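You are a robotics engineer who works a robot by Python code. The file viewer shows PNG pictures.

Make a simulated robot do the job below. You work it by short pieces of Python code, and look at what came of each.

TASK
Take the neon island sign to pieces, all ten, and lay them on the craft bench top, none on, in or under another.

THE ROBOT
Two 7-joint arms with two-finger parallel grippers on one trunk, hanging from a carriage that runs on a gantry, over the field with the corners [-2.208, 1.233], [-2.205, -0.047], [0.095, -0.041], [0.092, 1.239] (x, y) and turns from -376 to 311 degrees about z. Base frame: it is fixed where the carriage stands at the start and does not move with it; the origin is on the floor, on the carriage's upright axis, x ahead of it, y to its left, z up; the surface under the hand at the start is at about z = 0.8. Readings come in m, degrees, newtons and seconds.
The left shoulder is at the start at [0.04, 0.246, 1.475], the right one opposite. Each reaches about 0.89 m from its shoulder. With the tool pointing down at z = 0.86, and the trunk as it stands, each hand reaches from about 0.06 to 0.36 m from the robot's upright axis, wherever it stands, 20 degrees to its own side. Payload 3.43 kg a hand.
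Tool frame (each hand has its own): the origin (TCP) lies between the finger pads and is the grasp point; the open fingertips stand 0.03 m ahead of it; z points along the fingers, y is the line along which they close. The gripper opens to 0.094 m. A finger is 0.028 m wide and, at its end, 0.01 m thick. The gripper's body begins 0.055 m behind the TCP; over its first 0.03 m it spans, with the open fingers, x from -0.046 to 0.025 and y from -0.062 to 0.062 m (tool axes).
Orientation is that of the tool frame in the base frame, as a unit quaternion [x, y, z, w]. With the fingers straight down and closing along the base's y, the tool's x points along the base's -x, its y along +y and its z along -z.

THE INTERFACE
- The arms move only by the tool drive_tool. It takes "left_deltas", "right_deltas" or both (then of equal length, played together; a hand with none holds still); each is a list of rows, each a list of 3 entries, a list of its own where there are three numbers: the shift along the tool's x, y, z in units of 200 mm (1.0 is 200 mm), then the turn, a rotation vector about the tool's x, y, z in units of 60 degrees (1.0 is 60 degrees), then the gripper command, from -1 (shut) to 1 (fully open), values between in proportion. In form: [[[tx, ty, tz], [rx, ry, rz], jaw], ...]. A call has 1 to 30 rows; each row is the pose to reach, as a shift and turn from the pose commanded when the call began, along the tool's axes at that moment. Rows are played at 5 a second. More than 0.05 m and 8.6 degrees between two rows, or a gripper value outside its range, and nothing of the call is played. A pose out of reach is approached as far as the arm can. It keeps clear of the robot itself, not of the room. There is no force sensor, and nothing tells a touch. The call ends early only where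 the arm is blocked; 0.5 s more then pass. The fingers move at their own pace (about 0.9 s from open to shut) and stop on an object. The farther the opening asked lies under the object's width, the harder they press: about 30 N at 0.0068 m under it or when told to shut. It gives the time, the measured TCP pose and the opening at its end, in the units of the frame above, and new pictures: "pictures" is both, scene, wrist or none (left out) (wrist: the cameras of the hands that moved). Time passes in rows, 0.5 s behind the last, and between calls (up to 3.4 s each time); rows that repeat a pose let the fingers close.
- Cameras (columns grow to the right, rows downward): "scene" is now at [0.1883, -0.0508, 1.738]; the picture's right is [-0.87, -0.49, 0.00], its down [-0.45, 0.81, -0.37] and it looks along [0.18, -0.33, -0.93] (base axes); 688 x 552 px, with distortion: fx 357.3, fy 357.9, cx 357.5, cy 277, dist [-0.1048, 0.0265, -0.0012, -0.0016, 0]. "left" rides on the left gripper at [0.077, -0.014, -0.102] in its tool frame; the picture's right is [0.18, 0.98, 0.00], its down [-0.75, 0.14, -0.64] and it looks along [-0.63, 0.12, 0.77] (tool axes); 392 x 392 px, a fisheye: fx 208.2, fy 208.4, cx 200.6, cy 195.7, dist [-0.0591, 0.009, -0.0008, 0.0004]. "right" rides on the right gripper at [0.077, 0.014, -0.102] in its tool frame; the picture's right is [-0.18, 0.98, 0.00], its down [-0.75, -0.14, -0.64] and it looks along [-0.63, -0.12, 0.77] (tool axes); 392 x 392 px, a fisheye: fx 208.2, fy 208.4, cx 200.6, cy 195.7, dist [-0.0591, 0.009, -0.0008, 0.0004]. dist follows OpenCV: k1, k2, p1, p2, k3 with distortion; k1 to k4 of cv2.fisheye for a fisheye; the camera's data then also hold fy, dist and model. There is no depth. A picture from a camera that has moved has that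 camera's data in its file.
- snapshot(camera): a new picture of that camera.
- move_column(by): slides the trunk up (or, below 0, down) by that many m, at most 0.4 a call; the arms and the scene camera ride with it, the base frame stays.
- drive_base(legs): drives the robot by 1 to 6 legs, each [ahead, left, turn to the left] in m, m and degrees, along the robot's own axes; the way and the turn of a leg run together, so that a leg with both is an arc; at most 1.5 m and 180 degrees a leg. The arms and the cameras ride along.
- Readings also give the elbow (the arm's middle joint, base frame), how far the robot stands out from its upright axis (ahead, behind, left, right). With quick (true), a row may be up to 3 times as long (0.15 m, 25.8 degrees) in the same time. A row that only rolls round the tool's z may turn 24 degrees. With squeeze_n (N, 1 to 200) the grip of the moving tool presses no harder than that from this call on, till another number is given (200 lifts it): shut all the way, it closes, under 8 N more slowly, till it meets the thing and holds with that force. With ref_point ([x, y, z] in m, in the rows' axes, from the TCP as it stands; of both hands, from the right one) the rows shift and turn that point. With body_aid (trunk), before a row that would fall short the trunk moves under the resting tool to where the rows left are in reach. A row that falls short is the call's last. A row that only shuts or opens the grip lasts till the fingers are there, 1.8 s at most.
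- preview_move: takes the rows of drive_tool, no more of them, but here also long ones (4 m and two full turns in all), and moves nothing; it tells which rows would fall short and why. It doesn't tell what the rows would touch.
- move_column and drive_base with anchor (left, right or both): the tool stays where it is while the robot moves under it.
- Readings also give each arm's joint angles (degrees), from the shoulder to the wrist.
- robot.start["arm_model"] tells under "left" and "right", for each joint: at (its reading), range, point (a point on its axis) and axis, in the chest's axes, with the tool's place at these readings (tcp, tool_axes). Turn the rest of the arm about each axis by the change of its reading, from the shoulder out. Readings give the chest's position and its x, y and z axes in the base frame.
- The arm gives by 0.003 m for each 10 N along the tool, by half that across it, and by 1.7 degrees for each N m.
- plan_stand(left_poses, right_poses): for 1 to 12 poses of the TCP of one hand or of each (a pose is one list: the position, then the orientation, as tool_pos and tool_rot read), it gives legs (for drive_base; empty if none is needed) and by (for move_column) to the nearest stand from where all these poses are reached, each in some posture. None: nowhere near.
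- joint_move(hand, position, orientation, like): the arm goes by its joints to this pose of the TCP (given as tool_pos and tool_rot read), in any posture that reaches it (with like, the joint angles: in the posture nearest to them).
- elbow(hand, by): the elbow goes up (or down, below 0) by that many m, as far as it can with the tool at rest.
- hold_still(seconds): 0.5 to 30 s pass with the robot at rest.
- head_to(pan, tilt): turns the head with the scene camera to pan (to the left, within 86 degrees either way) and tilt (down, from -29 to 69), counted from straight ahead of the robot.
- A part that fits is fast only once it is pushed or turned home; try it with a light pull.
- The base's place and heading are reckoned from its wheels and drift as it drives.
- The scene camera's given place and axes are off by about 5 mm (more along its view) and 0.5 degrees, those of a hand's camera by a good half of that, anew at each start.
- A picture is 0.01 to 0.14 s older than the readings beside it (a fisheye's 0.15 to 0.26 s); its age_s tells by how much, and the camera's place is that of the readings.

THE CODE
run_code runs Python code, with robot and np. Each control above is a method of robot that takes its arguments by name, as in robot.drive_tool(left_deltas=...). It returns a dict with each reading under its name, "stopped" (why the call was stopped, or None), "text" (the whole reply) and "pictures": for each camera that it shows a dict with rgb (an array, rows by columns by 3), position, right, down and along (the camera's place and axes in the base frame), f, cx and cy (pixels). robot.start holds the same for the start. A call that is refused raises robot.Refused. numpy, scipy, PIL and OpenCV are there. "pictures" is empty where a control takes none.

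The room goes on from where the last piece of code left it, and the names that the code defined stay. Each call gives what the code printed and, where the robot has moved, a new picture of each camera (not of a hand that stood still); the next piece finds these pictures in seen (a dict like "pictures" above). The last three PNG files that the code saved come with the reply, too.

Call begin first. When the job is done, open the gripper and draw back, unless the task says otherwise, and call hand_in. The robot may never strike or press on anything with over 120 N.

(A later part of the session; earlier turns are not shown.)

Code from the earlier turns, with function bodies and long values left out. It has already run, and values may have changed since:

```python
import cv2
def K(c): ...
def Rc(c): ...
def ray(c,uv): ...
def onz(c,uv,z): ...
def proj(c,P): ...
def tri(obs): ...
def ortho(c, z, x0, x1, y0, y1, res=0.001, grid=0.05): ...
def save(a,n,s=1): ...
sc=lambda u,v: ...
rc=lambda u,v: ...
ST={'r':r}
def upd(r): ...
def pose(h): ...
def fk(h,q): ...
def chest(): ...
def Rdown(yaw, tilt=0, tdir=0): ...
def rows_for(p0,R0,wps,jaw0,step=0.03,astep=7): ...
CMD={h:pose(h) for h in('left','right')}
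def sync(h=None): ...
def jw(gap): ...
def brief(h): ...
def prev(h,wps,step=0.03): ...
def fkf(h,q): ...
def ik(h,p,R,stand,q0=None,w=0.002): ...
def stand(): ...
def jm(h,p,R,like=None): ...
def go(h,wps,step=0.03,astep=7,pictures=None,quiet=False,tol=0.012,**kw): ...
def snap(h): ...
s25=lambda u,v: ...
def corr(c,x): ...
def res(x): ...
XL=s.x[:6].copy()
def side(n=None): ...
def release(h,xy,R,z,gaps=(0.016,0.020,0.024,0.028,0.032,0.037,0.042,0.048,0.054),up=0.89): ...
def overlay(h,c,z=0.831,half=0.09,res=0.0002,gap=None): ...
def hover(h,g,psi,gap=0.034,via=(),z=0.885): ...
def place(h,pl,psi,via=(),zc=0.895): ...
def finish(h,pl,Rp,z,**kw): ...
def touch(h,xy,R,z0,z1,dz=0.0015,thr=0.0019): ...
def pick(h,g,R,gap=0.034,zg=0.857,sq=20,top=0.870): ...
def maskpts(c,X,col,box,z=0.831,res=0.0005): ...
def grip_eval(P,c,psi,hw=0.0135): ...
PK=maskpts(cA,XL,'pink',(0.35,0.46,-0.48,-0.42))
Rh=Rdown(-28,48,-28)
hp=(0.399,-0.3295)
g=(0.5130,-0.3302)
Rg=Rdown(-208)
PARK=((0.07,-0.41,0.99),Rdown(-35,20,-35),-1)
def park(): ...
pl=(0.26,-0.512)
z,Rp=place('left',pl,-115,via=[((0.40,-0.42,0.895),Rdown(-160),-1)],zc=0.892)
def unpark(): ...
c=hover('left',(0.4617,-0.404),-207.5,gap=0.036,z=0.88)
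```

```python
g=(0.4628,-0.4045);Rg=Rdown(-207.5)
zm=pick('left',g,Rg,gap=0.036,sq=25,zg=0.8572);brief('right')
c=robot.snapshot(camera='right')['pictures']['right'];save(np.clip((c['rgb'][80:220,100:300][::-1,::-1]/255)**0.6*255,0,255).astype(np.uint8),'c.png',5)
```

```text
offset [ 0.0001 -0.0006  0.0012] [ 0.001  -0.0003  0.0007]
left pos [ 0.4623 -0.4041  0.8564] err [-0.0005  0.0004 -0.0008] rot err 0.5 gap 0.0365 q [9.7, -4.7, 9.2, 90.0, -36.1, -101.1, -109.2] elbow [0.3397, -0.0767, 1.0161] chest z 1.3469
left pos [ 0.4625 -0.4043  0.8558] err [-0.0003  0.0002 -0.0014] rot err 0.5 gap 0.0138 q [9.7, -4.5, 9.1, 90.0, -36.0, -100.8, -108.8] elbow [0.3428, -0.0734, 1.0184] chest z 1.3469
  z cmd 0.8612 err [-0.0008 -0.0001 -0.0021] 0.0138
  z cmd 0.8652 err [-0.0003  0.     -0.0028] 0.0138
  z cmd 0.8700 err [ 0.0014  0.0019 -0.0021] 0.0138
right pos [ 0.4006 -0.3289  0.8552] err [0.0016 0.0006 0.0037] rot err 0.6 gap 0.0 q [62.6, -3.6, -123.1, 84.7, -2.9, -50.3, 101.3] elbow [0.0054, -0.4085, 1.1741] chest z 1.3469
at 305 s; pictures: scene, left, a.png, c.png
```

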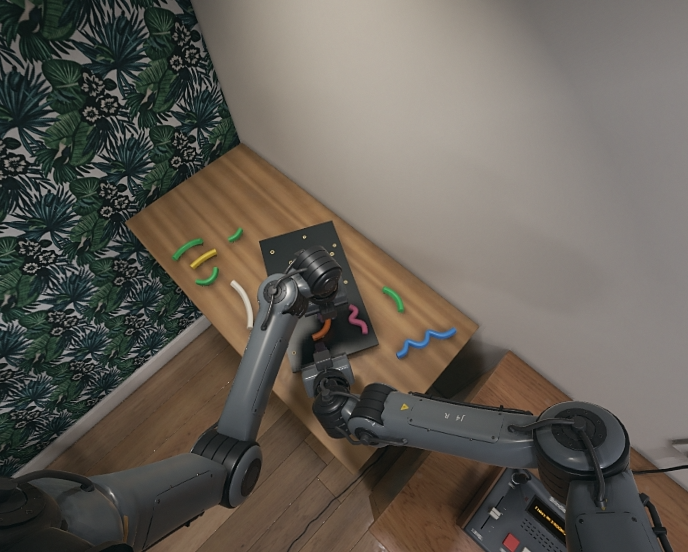

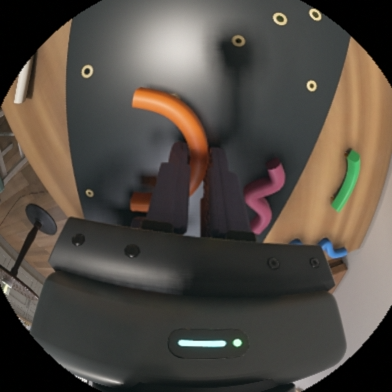

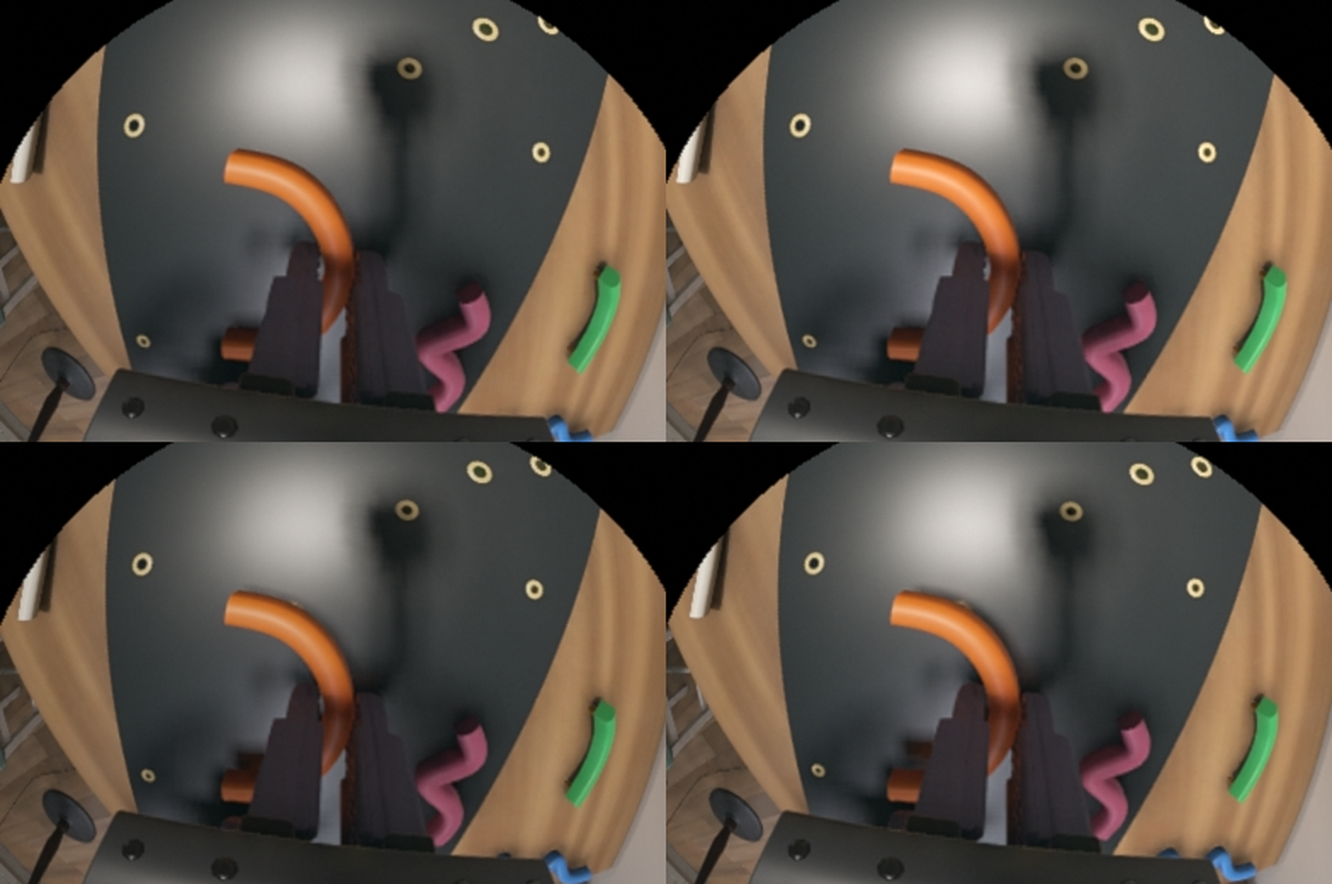

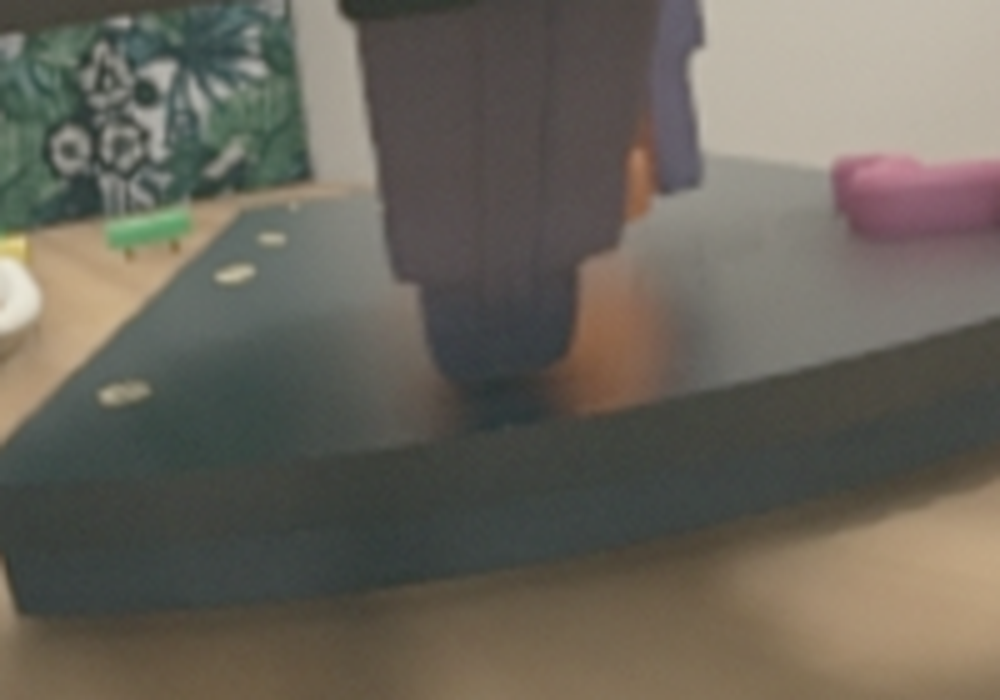

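```python
go('left',[((*g,0.88),Rg,-1,0.004),((*g,0.893),Rg,-1,0.01),((0.49,-0.42,0.893),Rg,-1,0.015)],quiet=True)
park()
def place(h,pl,psi,via=(),zc=0.895):
    Rp=Rdown(psi)
    p,R=CMD[h]
    if p[2]<0.88:go(h,[((p[0],p[1],0.88),R,-1,0.004),((p[0],p[1],zc),R,-1,0.01)],quiet=True)
    w=list(via)+[((*pl,zc-0.005),Rp,-1,0.025)]
    t=prev(h,w+[((*pl,0.836),Rp,-1)])['text'];print(t);assert t.startswith('every')
    go(h,w,step=0.025)
    go(h,[((*pl,0.854),Rp,-1,0.008)],quiet=True)
    z=touch(h,pl,Rp,0.849,0.834);print('contact',z)
    return z,Rp
pl=(0.257,-0.386)
z,Rp=place('left',pl,-185,zc=0.895)
c=snap('left');save(c['rgb'],'c.png',2)
```

```text
every row is in reach
right pos [ 0.068  -0.407   0.9903] err [-0.002   0.003   0.0003] rot err 0.4 gap 0.0 q [78.6, 48.7, -100.8, 134.4, -65.4, -33.5, 132.3] elbow [-0.2733, -0.4516, 1.2921] chest z 1.3438
every row is in reach
left pos [ 0.2557 -0.387   0.8868] err [-0.0013 -0.001  -0.0032] rot err 0.5 gap 0.0138 q [1.2, -7.6, -20.7, 101.4, -25.4, -107.0, -68.4] elbow [0.2898, -0.0361, 1.0106] chest z 1.3439
0.8490 meas 0.8463 e -0.0027 gap 0.0138
0.8475 meas 0.8460 e -0.0015 gap 0.0138
0.8460 meas 0.8434 e -0.0026 gap 0.0138
0.8445 meas 0.8427 e -0.0018 gap 0.0138
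0.8430 meas 0.8411 e -0.0019 gap 0.0138
0.8415 meas 0.8397 e -0.0018 gap 0.0138
0.8400 meas 0.8396 e -0.0004 gap 0.0138
0.8385 meas 0.8393 e 0.0008 gap 0.0138
contact 0.8393
at 320 s; pictures: scene, right, left, c.png
```

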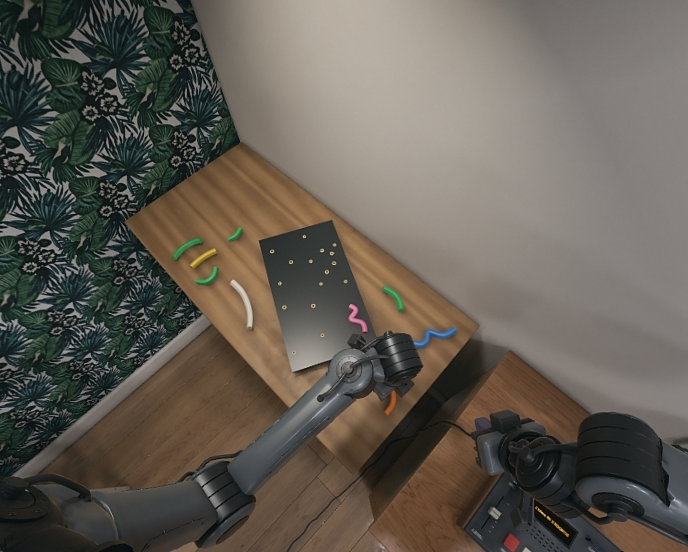

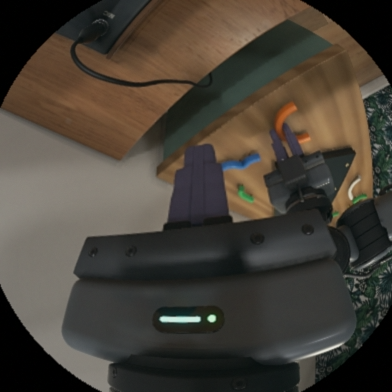

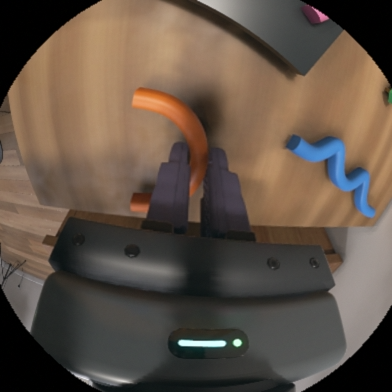

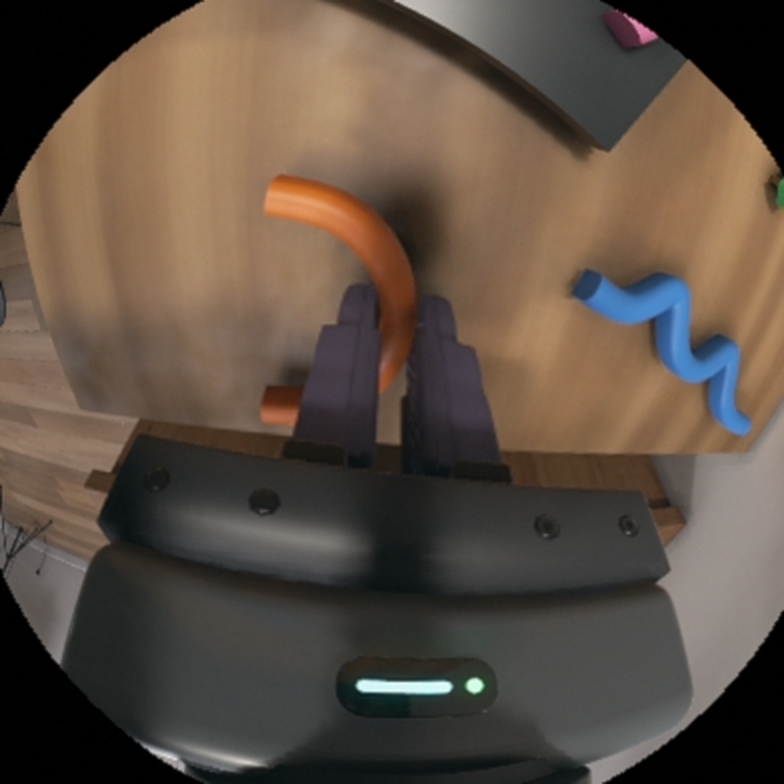

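```python
finish('left',pl,Rp,z+0.001,gaps=(0.018,0.022,0.026,0.030,0.035,0.040,0.046))
go('left',[((0.47,-0.47,0.895),Rdown(-204),jw(0.052))])
r=upd(robot.elbow(hand='left',by=0.04));brief('left')
unpark()
w=[((0.4125,-0.4447,0.885),Rdown(-204),jw(0.052)),((0.4125,-0.4447,0.856),Rdown(-204),jw(0.052))]
print(prev('left',w)['text'])
```

```text
left pos [ 0.2565 -0.3851  0.8385] err [-0.0005  0.0009 -0.0015] rot err 0.5 gap 0.0456 q [1.5, -4.7, -22.0, 94.6, -25.5, -99.2, -66.4] elbow [0.3067, -0.0361, 1.0097] chest z 1.3439
left pos [ 0.2547 -0.3863  0.8873] err [-0.0023 -0.0003 -0.0027] rot err 0.5 gap 0.0456 q [1.0, -8.1, -19.9, 101.4, -25.8, -107.2, -68.8] elbow [0.2917, -0.039, 1.0124] chest z 1.3438
left pos [ 0.4693 -0.47    0.8948] err [-0.0007  0.     -0.0002] rot err 0.5 gap 0.0514 q [22.0, -5.1, 8.4, 79.9, -35.2, -104.0, -104.4] elbow [0.3583, -0.1436, 1.0448] chest z 1.3438
left pos [ 0.4692 -0.4699  0.8952] err [-0.0008  0.0001  0.0002] rot err 0.2 gap 0.0514 q [29.8, -9.1, 23.0, 69.0, -77.8, -109.4, -71.9] elbow [0.3559, -0.182, 1.0692] chest z 1.3465
every row is in reach
right pos [ 0.3995 -0.3297  0.8606] err [ 0.0005 -0.0002 -0.0004] rot err 0.4 gap 0.0 q [62.4, -2.5, -121.4, 86.0, -4.0, -50.7, 100.3] elbow [0.0003, -0.4099, 1.178] chest z 1.3465
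0.8590 meas 0.8597 e 0.0007 gap 0.0000
0.8575 meas 0.8587 e 0.0012 gap 0.0000
0.8560 meas 0.8556 e -0.0004 gap 0.0000
0.8545 meas 0.8544 e -0.0001 gap 0.0000
0.8530 meas 0.8544 e 0.0014 gap 0.0000
0.8515 meas 0.8537 e 0.0022 gap 0.0000
0.8537
every row is in reach
at 338 s; pictures: scene, right, left, a.png
```

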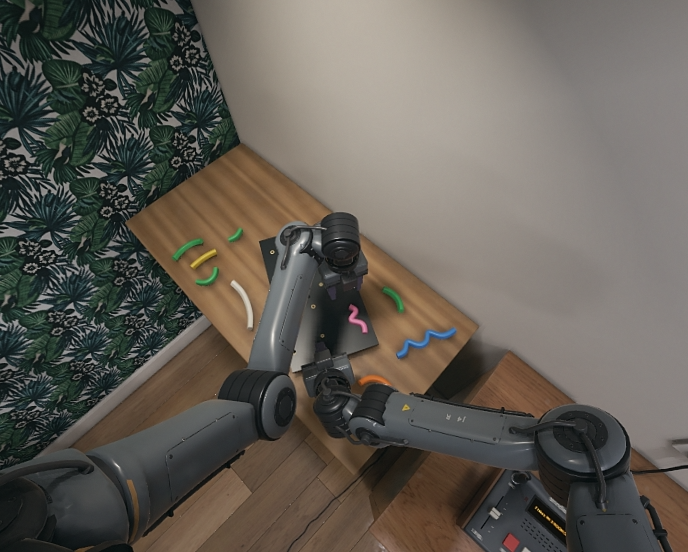

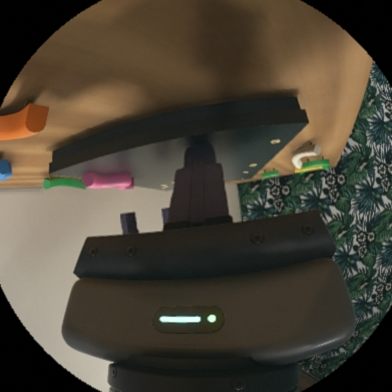

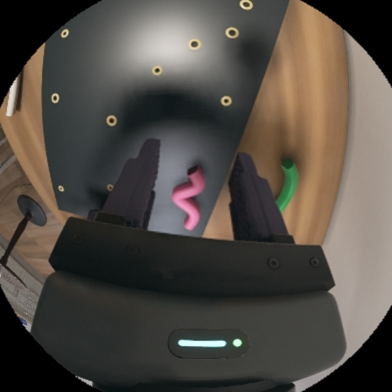

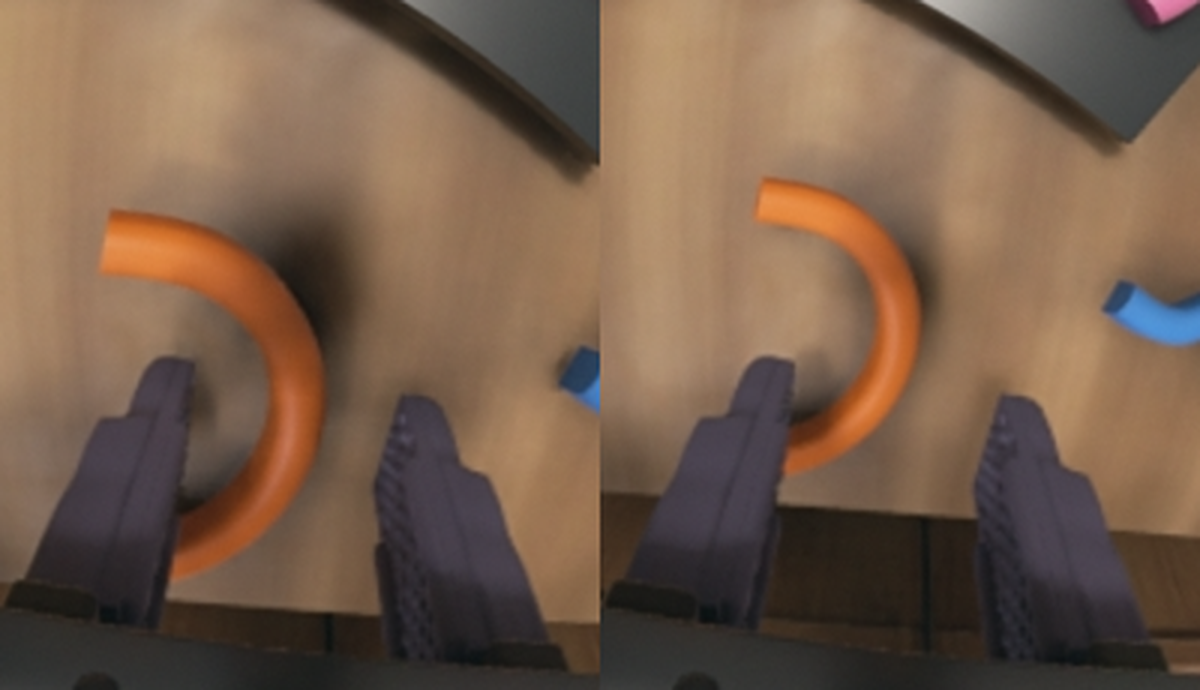

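```python
def armpts(h):
    c,A=chest();p,R,pts=fkf(h,ST['r'][h+'_joint angles']);P=np.vstack([pts[[1,3,4,5]],p-0.06*R[:,2]])@A.T+c
    return P
def mind():
    o=[]
    Ls,Rs=[np.vstack([np.linspace(P[i],P[i+1],15) for i in range(len(P)-1)]) for P in(armpts('left'),armpts('right'))]
    D=np.linalg.norm(Ls[:,None]-Rs[None],axis=2);i,j=np.unravel_index(D.argmin(),D.shape);print('min axis dist %.3f'%D.min(),Ls[i],Rs[j])
mind()
go('left',[((0.44,-0.456,0.89),Rdown(-204),jw(0.052),0.012)]);mind()
go('left',[((0.4125,-0.4447,0.882),Rdown(-204),jw(0.052),0.012)]);mind()
c=snap('left');save(overlay('left',c),'b.png');brief('right')
```

```text
min axis dist 0.144 [ 0.3698 -0.1999  1.0686] [ 0.2756 -0.2631  0.9798]
left pos [ 0.4399 -0.4556  0.8891] err [-0.0001  0.0004 -0.0009] rot err 0.4 gap 0.0514 q [24.5, -12.4, 21.0, 75.6, -75.4, -110.3, -73.2] elbow [0.3309, -0.1662, 1.0557] chest z 1.3468
min axis dist 0.125 [ 0.3633 -0.2141  1.0546] [ 0.2754 -0.2629  0.98  ]
left pos [ 0.4118 -0.4443  0.8799] err [-0.0007  0.0004 -0.0021] rot err 0.4 gap 0.0514 q [13.3, -5.9, -0.1, 88.1, -27.2, -103.1, -104.7] elbow [0.3387, -0.0985, 1.0227] chest z 1.3463
min axis dist 0.123 [ 0.3807 -0.2356  1.0384] [ 0.2872 -0.2703  0.9668]
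right pos [ 0.3996 -0.3308  0.8536] err [ 0.0006 -0.0013  0.0021] rot err 0.6 gap 0.0 q [61.9, -2.9, -122.3, 84.7, -2.4, -50.1, 99.7] elbow [0.0039, -0.4067, 1.1729] chest z 1.3463
at 341 s; pictures: scene, left, b.png
```

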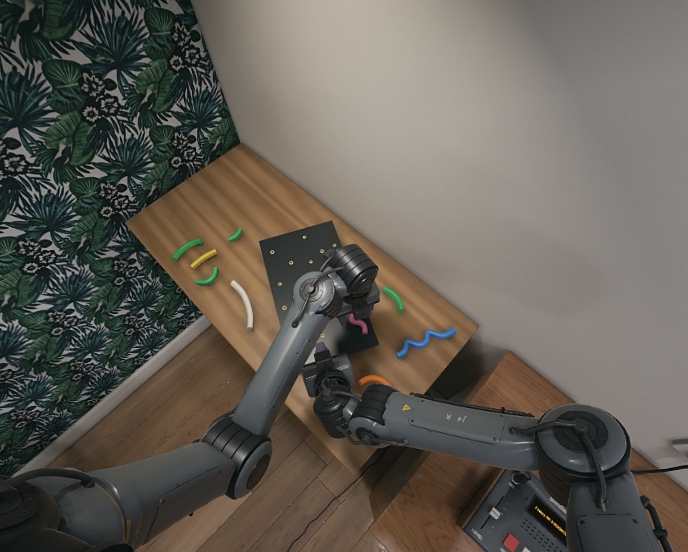

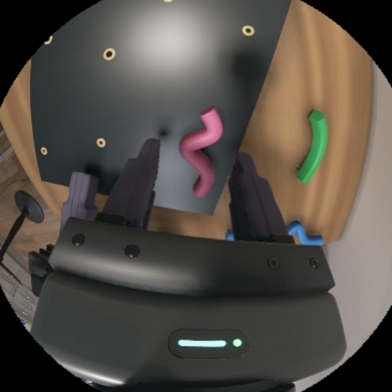

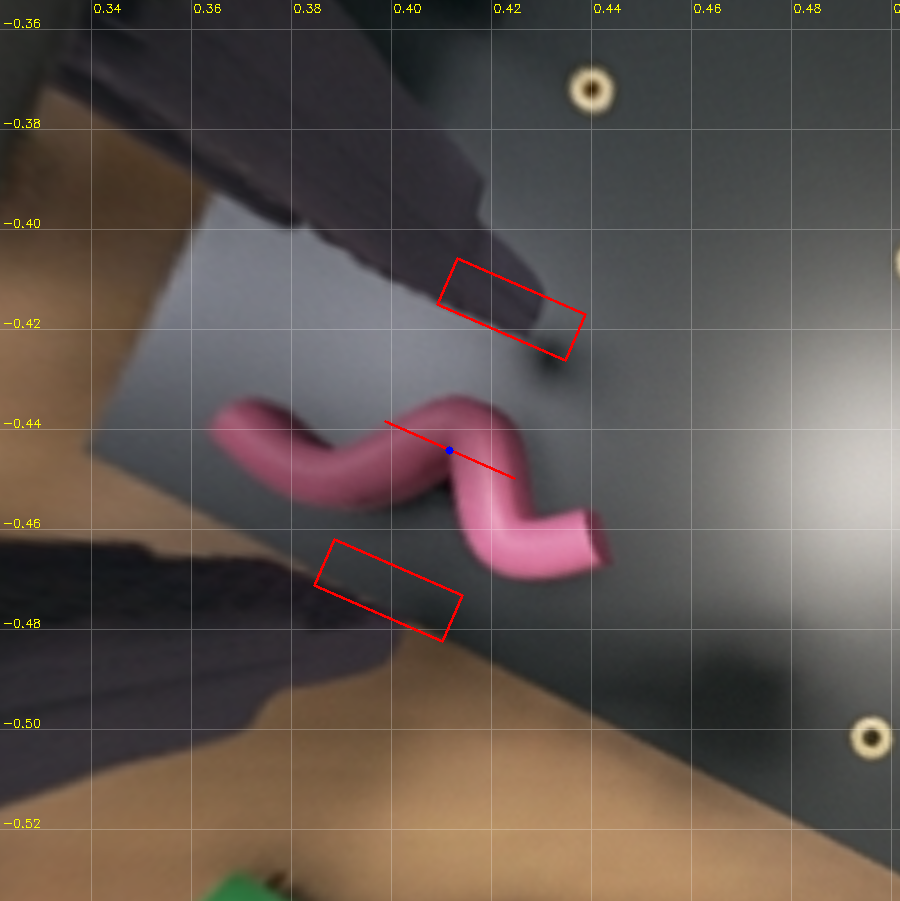

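```python
PK2=maskpts(c,XL,'pink',(0.35,0.46,-0.48,-0.42));print(PK2.mean(0),len(PK2),len(PK))
best=[]
for cx in np.arange(0.409,0.4161,0.001):
    o=grip_eval(PK2,np.array([cx,-0.447]),-24);print('%.3f'%cx,*[np.round(x,4) for x in o]);best.append((o[0],tuple(o[1])))
g=np.array(min(best)[1]);print(g)
assert np.linalg.norm(g-[0.412,-0.446])<0.004
g=(g[0],g[1]+0.0005);Rg=Rdown(-204)
zm=pick('left',g,Rg,gap=0.052,sq=20,zg=0.8572);brief('right');mind()
c=robot.snapshot(camera='right')['pictures']['right'];save(np.clip((c['rgb'][110:230,30:210][::-1,::-1]/255)**0.6*255,0,255).astype(np.uint8),'c.png',5)
```

```text
[ 0.407  -0.4501] 5175 5236
0.409 0.0295 [ 0.409  -0.4469] [0.0002 0.0067] [-0.0134 -0.0123]
0.410 0.029 [ 0.41   -0.4471] [-0.0007  0.0058] [-0.0134 -0.0132]
0.411 0.0285 [ 0.4109 -0.4472] [-0.0016  0.0049] [-0.0134  0.0135]
0.412 0.029 [ 0.4116 -0.4478] [-0.0025  0.004 ] [0.0121 0.0134]
0.413 0.0292 [ 0.4124 -0.4483] [-0.0035  0.003 ] [0.0118 0.0132]
0.414 0.0295 [ 0.4132 -0.4488] [-0.0044  0.0021] [0.0116 0.0134]
0.415 0.0295 [ 0.414  -0.4492] [-0.0053  0.0012] [0.0107 0.0131]
0.416 0.0298 [ 0.4148 -0.4497] [-0.0062  0.0003] [0.0104 0.0133]
[ 0.4109 -0.4472]
offset [ 0.0002  0.     -0.0025] [ 0.0006  0.0009 -0.0024]
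left pos [ 0.4115 -0.4469  0.8564] err [ 0.0006 -0.0002 -0.0008] rot err 0.5 gap 0.0514 q [13.4, -4.5, -1.6, 84.5, -27.0, -99.3, -103.4] elbow [0.3434, -0.1, 1.0268] chest z 1.3463
left pos [ 0.4113 -0.4453  0.8558] err [ 0.0004  0.0014 -0.0014] rot err 1.0 gap 0.0282 q [13.3, -4.5, -1.5, 84.5, -26.8, -99.5, -103.0] elbow [0.3421, -0.0963, 1.0282] chest z 1.3463
  z cmd 0.8612 err [ 0.0014  0.0016 -0.0034] 0.0274
  z cmd 0.8652 err [ 0.0002  0.0007 -0.0048] 0.0274
  z cmd 0.8700 err [-0.002  -0.0001  0.    ] 0.0274
right pos [ 0.4002 -0.3287  0.8538] err [0.0012 0.0008 0.0023] rot err 0.7 gap 0.0 q [61.9, -3.0, -122.3, 84.8, -2.3, -50.2, 99.7] elbow [0.0041, -0.4057, 1.1719] chest z 1.3464
min axis dist 0.120 [ 0.3818 -0.2374  1.0353] [ 0.294  -0.2723  0.9615]
at 349 s; pictures: scene, left, a.png, c.png
```

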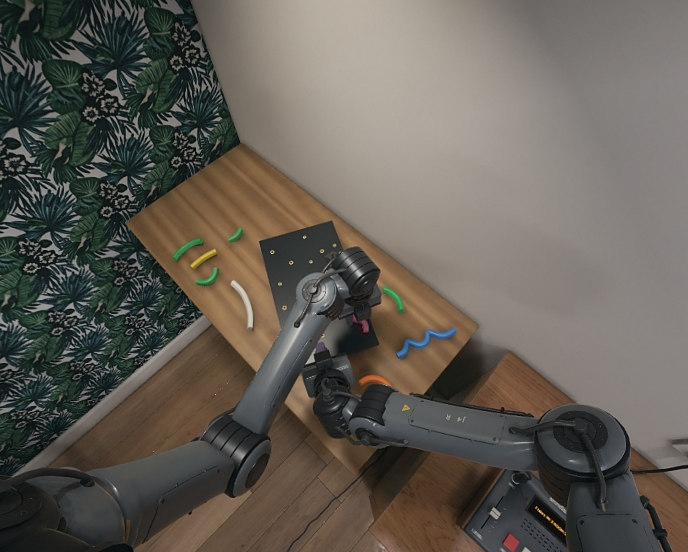

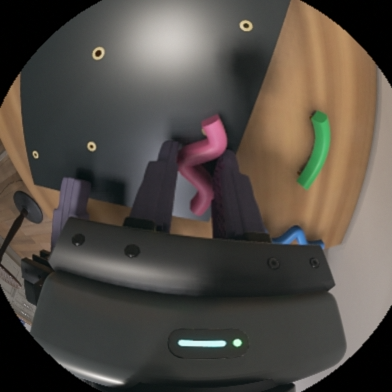

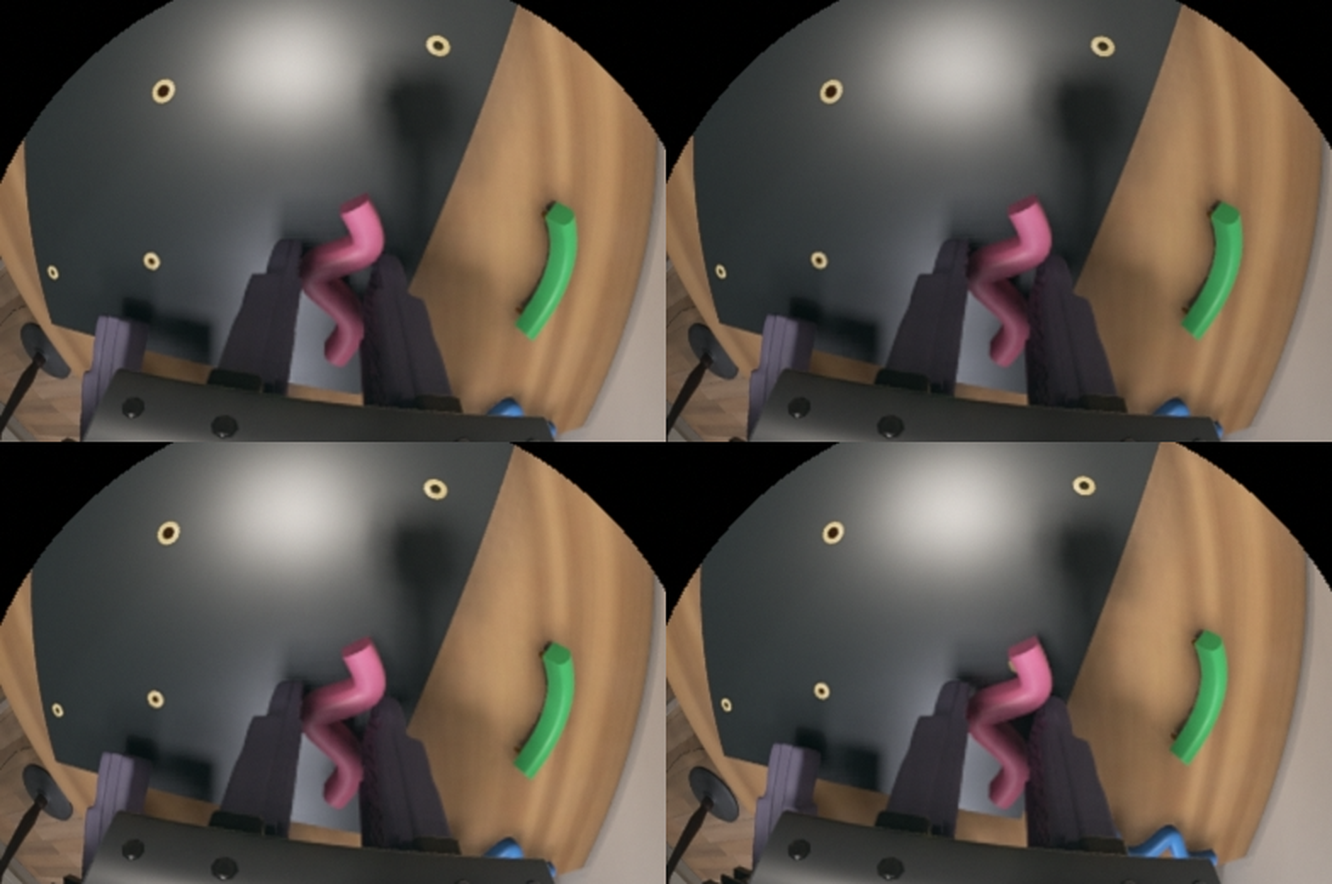

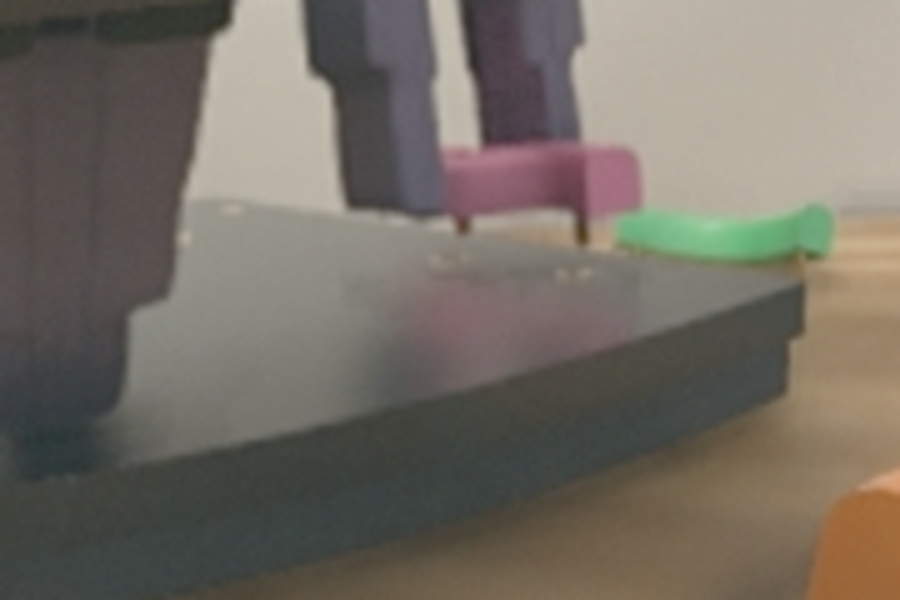

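```python
go('left',[((*g,0.88),Rg,-1,0.004),((*g,0.89),Rg,-1,0.01),((0.49,-0.45,0.89),Rg,-1,0.015)],quiet=True)
park()
pl=(0.31,-0.272)
z,Rp=place('left',pl,-185,zc=0.885)
c=snap('left');save(c['rgb'],'c.png',2)
```

```text
every row is in reach
right pos [ 0.0685 -0.4099  0.9904] err [-0.0015  0.0001  0.0004] rot err 0.4 gap 0.0 q [77.0, 49.0, -98.9, 134.2, -66.2, -33.6, 131.3] elbow [-0.2765, -0.4458, 1.2866] chest z 1.3456
every row is in reach
left pos [ 0.3089 -0.273   0.8787] err [-0.0011 -0.001  -0.0013] rot err 0.4 gap 0.0273 q [-18.0, -1.9, -13.1, 120.4, -24.4, -104.8, -78.3] elbow [0.2922, 0.0769, 1.0171] chest z 1.3474
0.8490 meas 0.8486 e -0.0004 gap 0.0273
0.8475 meas 0.8468 e -0.0007 gap 0.0273
0.8460 meas 0.8469 e 0.0009 gap 0.0273
0.8445 meas 0.8448 e 0.0003 gap 0.0273
0.8430 meas 0.8436 e 0.0006 gap 0.0273
0.8415 meas 0.8424 e 0.0009 gap 0.0273
0.8400 meas 0.8408 e 0.0008 gap 0.0273
0.8385 meas 0.8407 e 0.0022 gap 0.0273
0.8370 meas 0.8406 e 0.0036 gap 0.0273
contact 0.8406
at 366 s; pictures: scene, right, left, c.png
```

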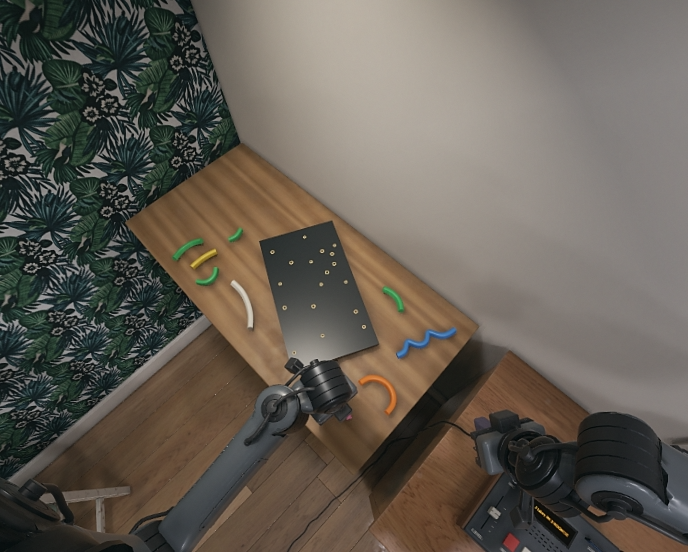

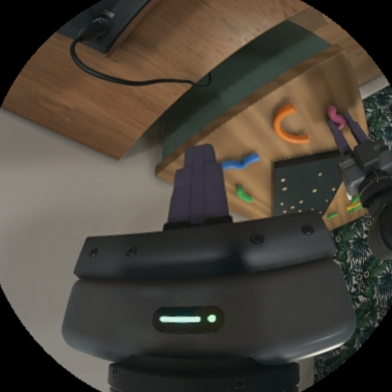

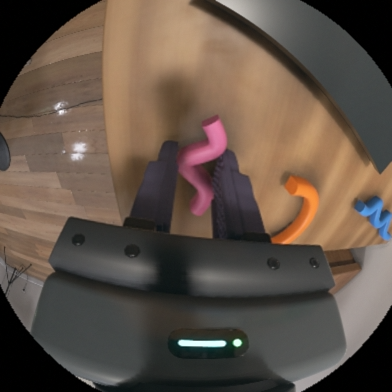

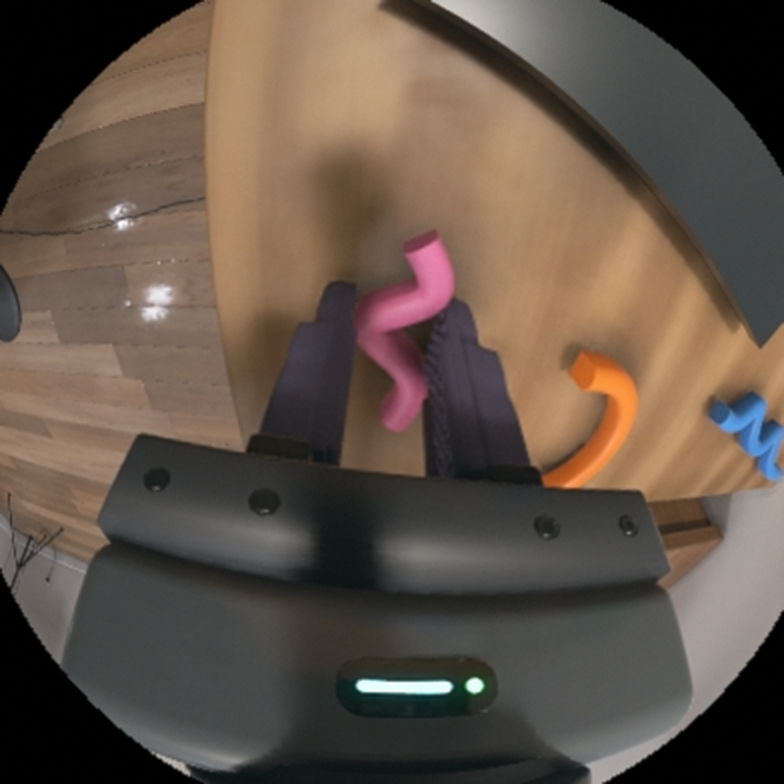

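```python
finish('left',pl,Rp,z,gaps=(0.031,0.035,0.039,0.043,0.048,0.053,0.058))
go('right',[(PARK[0],PARK[1],1)]*6,squeeze_n=200)
r=upd(robot.move_column(by=0.12));sync();brief('left');brief('right')
w=[((0.55,-0.16,1.03),Rdown(-150,0,0),1)];t=prev('left',w)['text'];print(t)
if t.startswith('every'):go('left',w,squeeze_n=200)
robot.hold_still(seconds=2)
S=robot.snapshot(camera='scene')['pictures']['scene']
save(ortho(S,0.81,0.1,1.2,-0.72,-0.12,0.0008),'b.png')
```

```text
left pos [ 0.3089 -0.2712  0.8409] err [-0.0011  0.0008  0.0006] rot err 0.2 gap 0.0583 q [-17.9, 1.1, -14.0, 114.8, -24.6, -98.0, -75.7] elbow [0.3095, 0.0862, 1.0181] chest z 1.3474
left pos [ 0.3098 -0.2728  0.8909] err [-0.0002 -0.0008  0.0009] rot err 0.2 gap 0.0583 q [-18.3, -3.0, -12.4, 122.2, -24.4, -106.3, -79.4] elbow [0.282, 0.0776, 1.0176] chest z 1.3474
right pos [ 0.0684 -0.4099  0.99  ] err [-0.0016  0.0001  0.    ] rot err 0.3 gap 0.0941 q [76.7, 48.9, -99.1, 134.0, -66.0, -33.9, 131.0] elbow [-0.2765, -0.4458, 1.2866] chest z 1.3474
left pos [ 0.3098 -0.2727  1.0105] err [0. 0. 0.] rot err 0.0 gap 0.0583 q [-18.3, -2.5, -12.9, 122.3, -23.2, -106.3, -79.9] elbow [0.2879, 0.0789, 1.136] chest z 1.4667
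right pos [ 0.0702 -0.4086  1.1096] err [0. 0. 0.] rot err 0.0 gap 0.0941 q [76.9, 48.8, -99.2, 134.0, -66.0, -33.8, 131.2] elbow [-0.2754, -0.4502, 1.4069] chest z 1.4667
every row is in reach
left pos [ 0.5506 -0.1582  1.0318] err [0.0006 0.0018 0.0018] rot err 0.4 gap 0.0939 q [-14.8, -10.8, 32.7, 127.0, -3.8, -108.6, -109.6] elbow [0.269, 0.0542, 1.133] chest z 1.4669
at 380 s; pictures: scene, right, left, a.png, b.png
```

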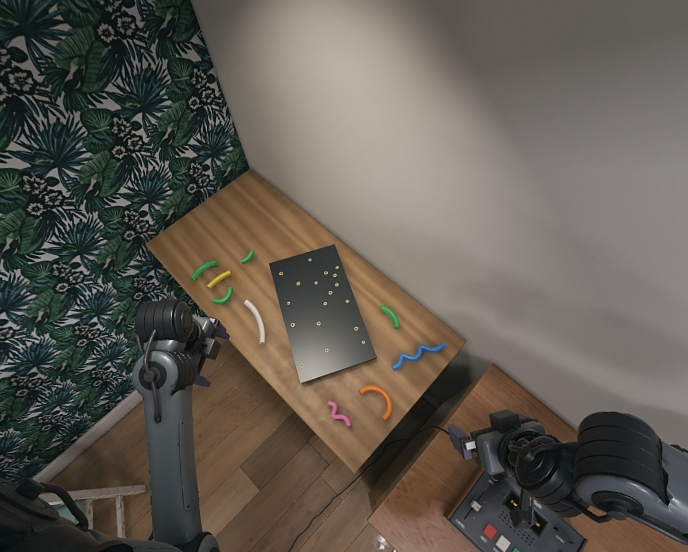

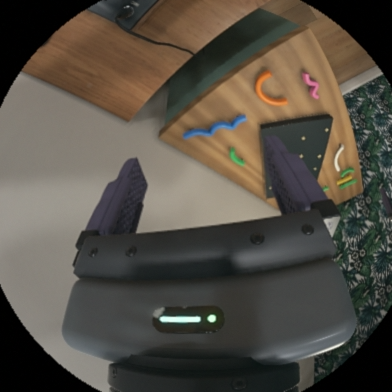

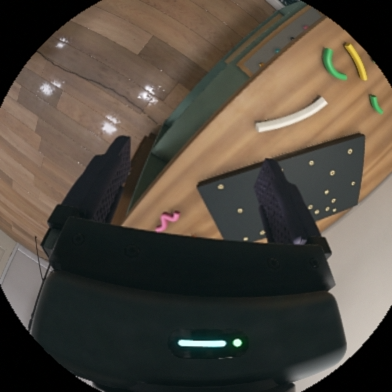

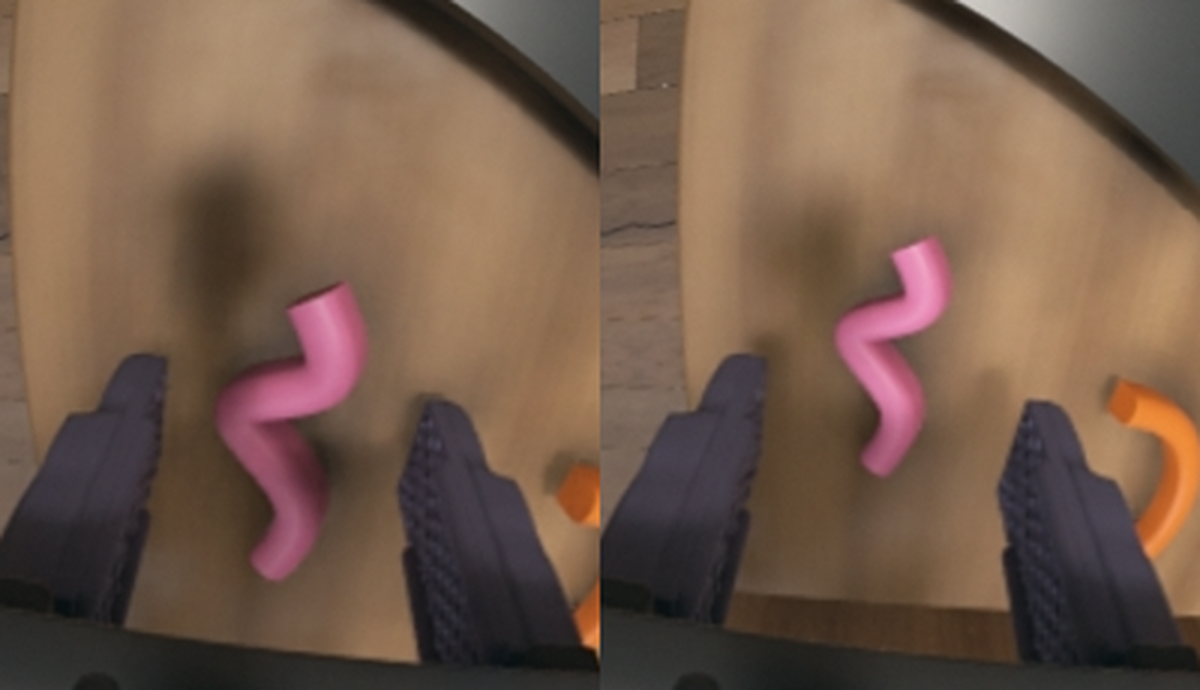

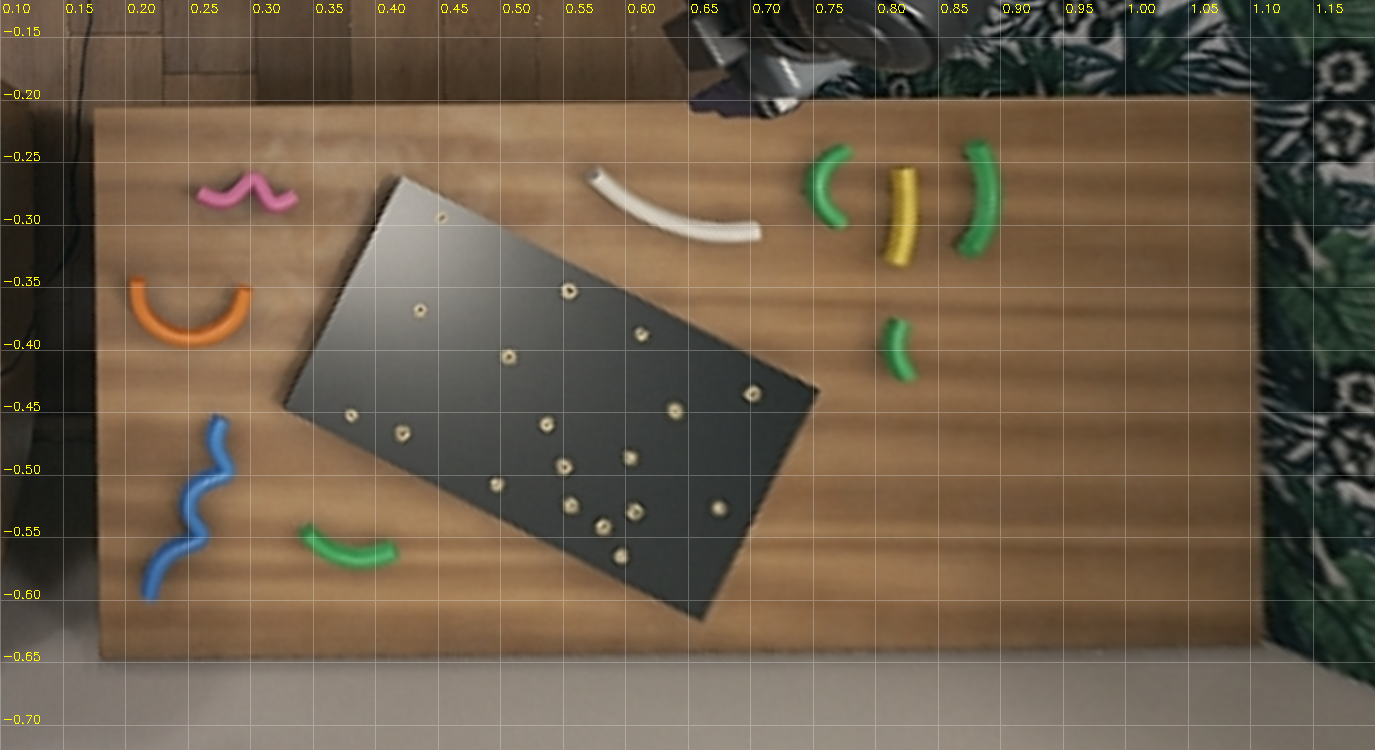

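```python
robot.hold_still(seconds=5)
S_b=robot.snapshot(camera='scene')['pictures']['scene']
d=np.abs(cv2.GaussianBlur(S_b['rgb'].astype(float),(0,0),1)-cv2.GaussianBlur(S['rgb'].astype(float),(0,0),1)).max(2)
print('max change on bench',d[230:440,180:460].max())
save(S_b['rgb'][220:450,170:470],'a.png',4)
r=upd(robot.head_to(pan=-75,tilt=45));save(r['pictures']['scene']['rgb'],'b.png',1.5)
c=robot.snapshot(camera='left')['pictures']['left'];save(c['rgb'],'c.png',2.5)
r=upd(robot.head_to(pan=25,tilt=62));print(r['text'])
```

```text
max change on bench 10.120630621412744
clock: 389.6
left_tool_pos: [0.5502, -0.1585, 1.0318]
left_tool_rot: [0.966, 0.259, 0.003, -0.002]
left_finger_gap: 0.0939
left_joint angles: [-14.8, -10.8, 32.7, 127.0, -3.8, -108.6, -109.6]
left_elbow: [0.269, 0.0542, 1.133]
right_tool_pos: [0.07, -0.4087, 1.11]
right_tool_rot: [0.295, 0.939, -0.053, 0.168]
right_finger_gap: 0.0941
right_joint angles: [77.0, 48.8, -99.2, 134.0, -66.0, -33.8, 131.2]
right_elbow: [-0.2754, -0.4502, 1.4069]
trunk travel left (down, up): [-0.62, 0.161]
robot x, y, heading: [0.0869, -0.0306, -71.1]
stands out: [0.405, 0.1, 0.495, 0.552]
chest position: [0.0869, -0.0295, 1.4669]
chest axes: [[0.3259, -0.9454, 0.0], [0.9454, 0.3259, 0.0], [0.0, 0.0, 1.0]]
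head pan, tilt: [25.0, 62.0]
at 390 s; pictures: scene, a.png, b.png, c.png
```

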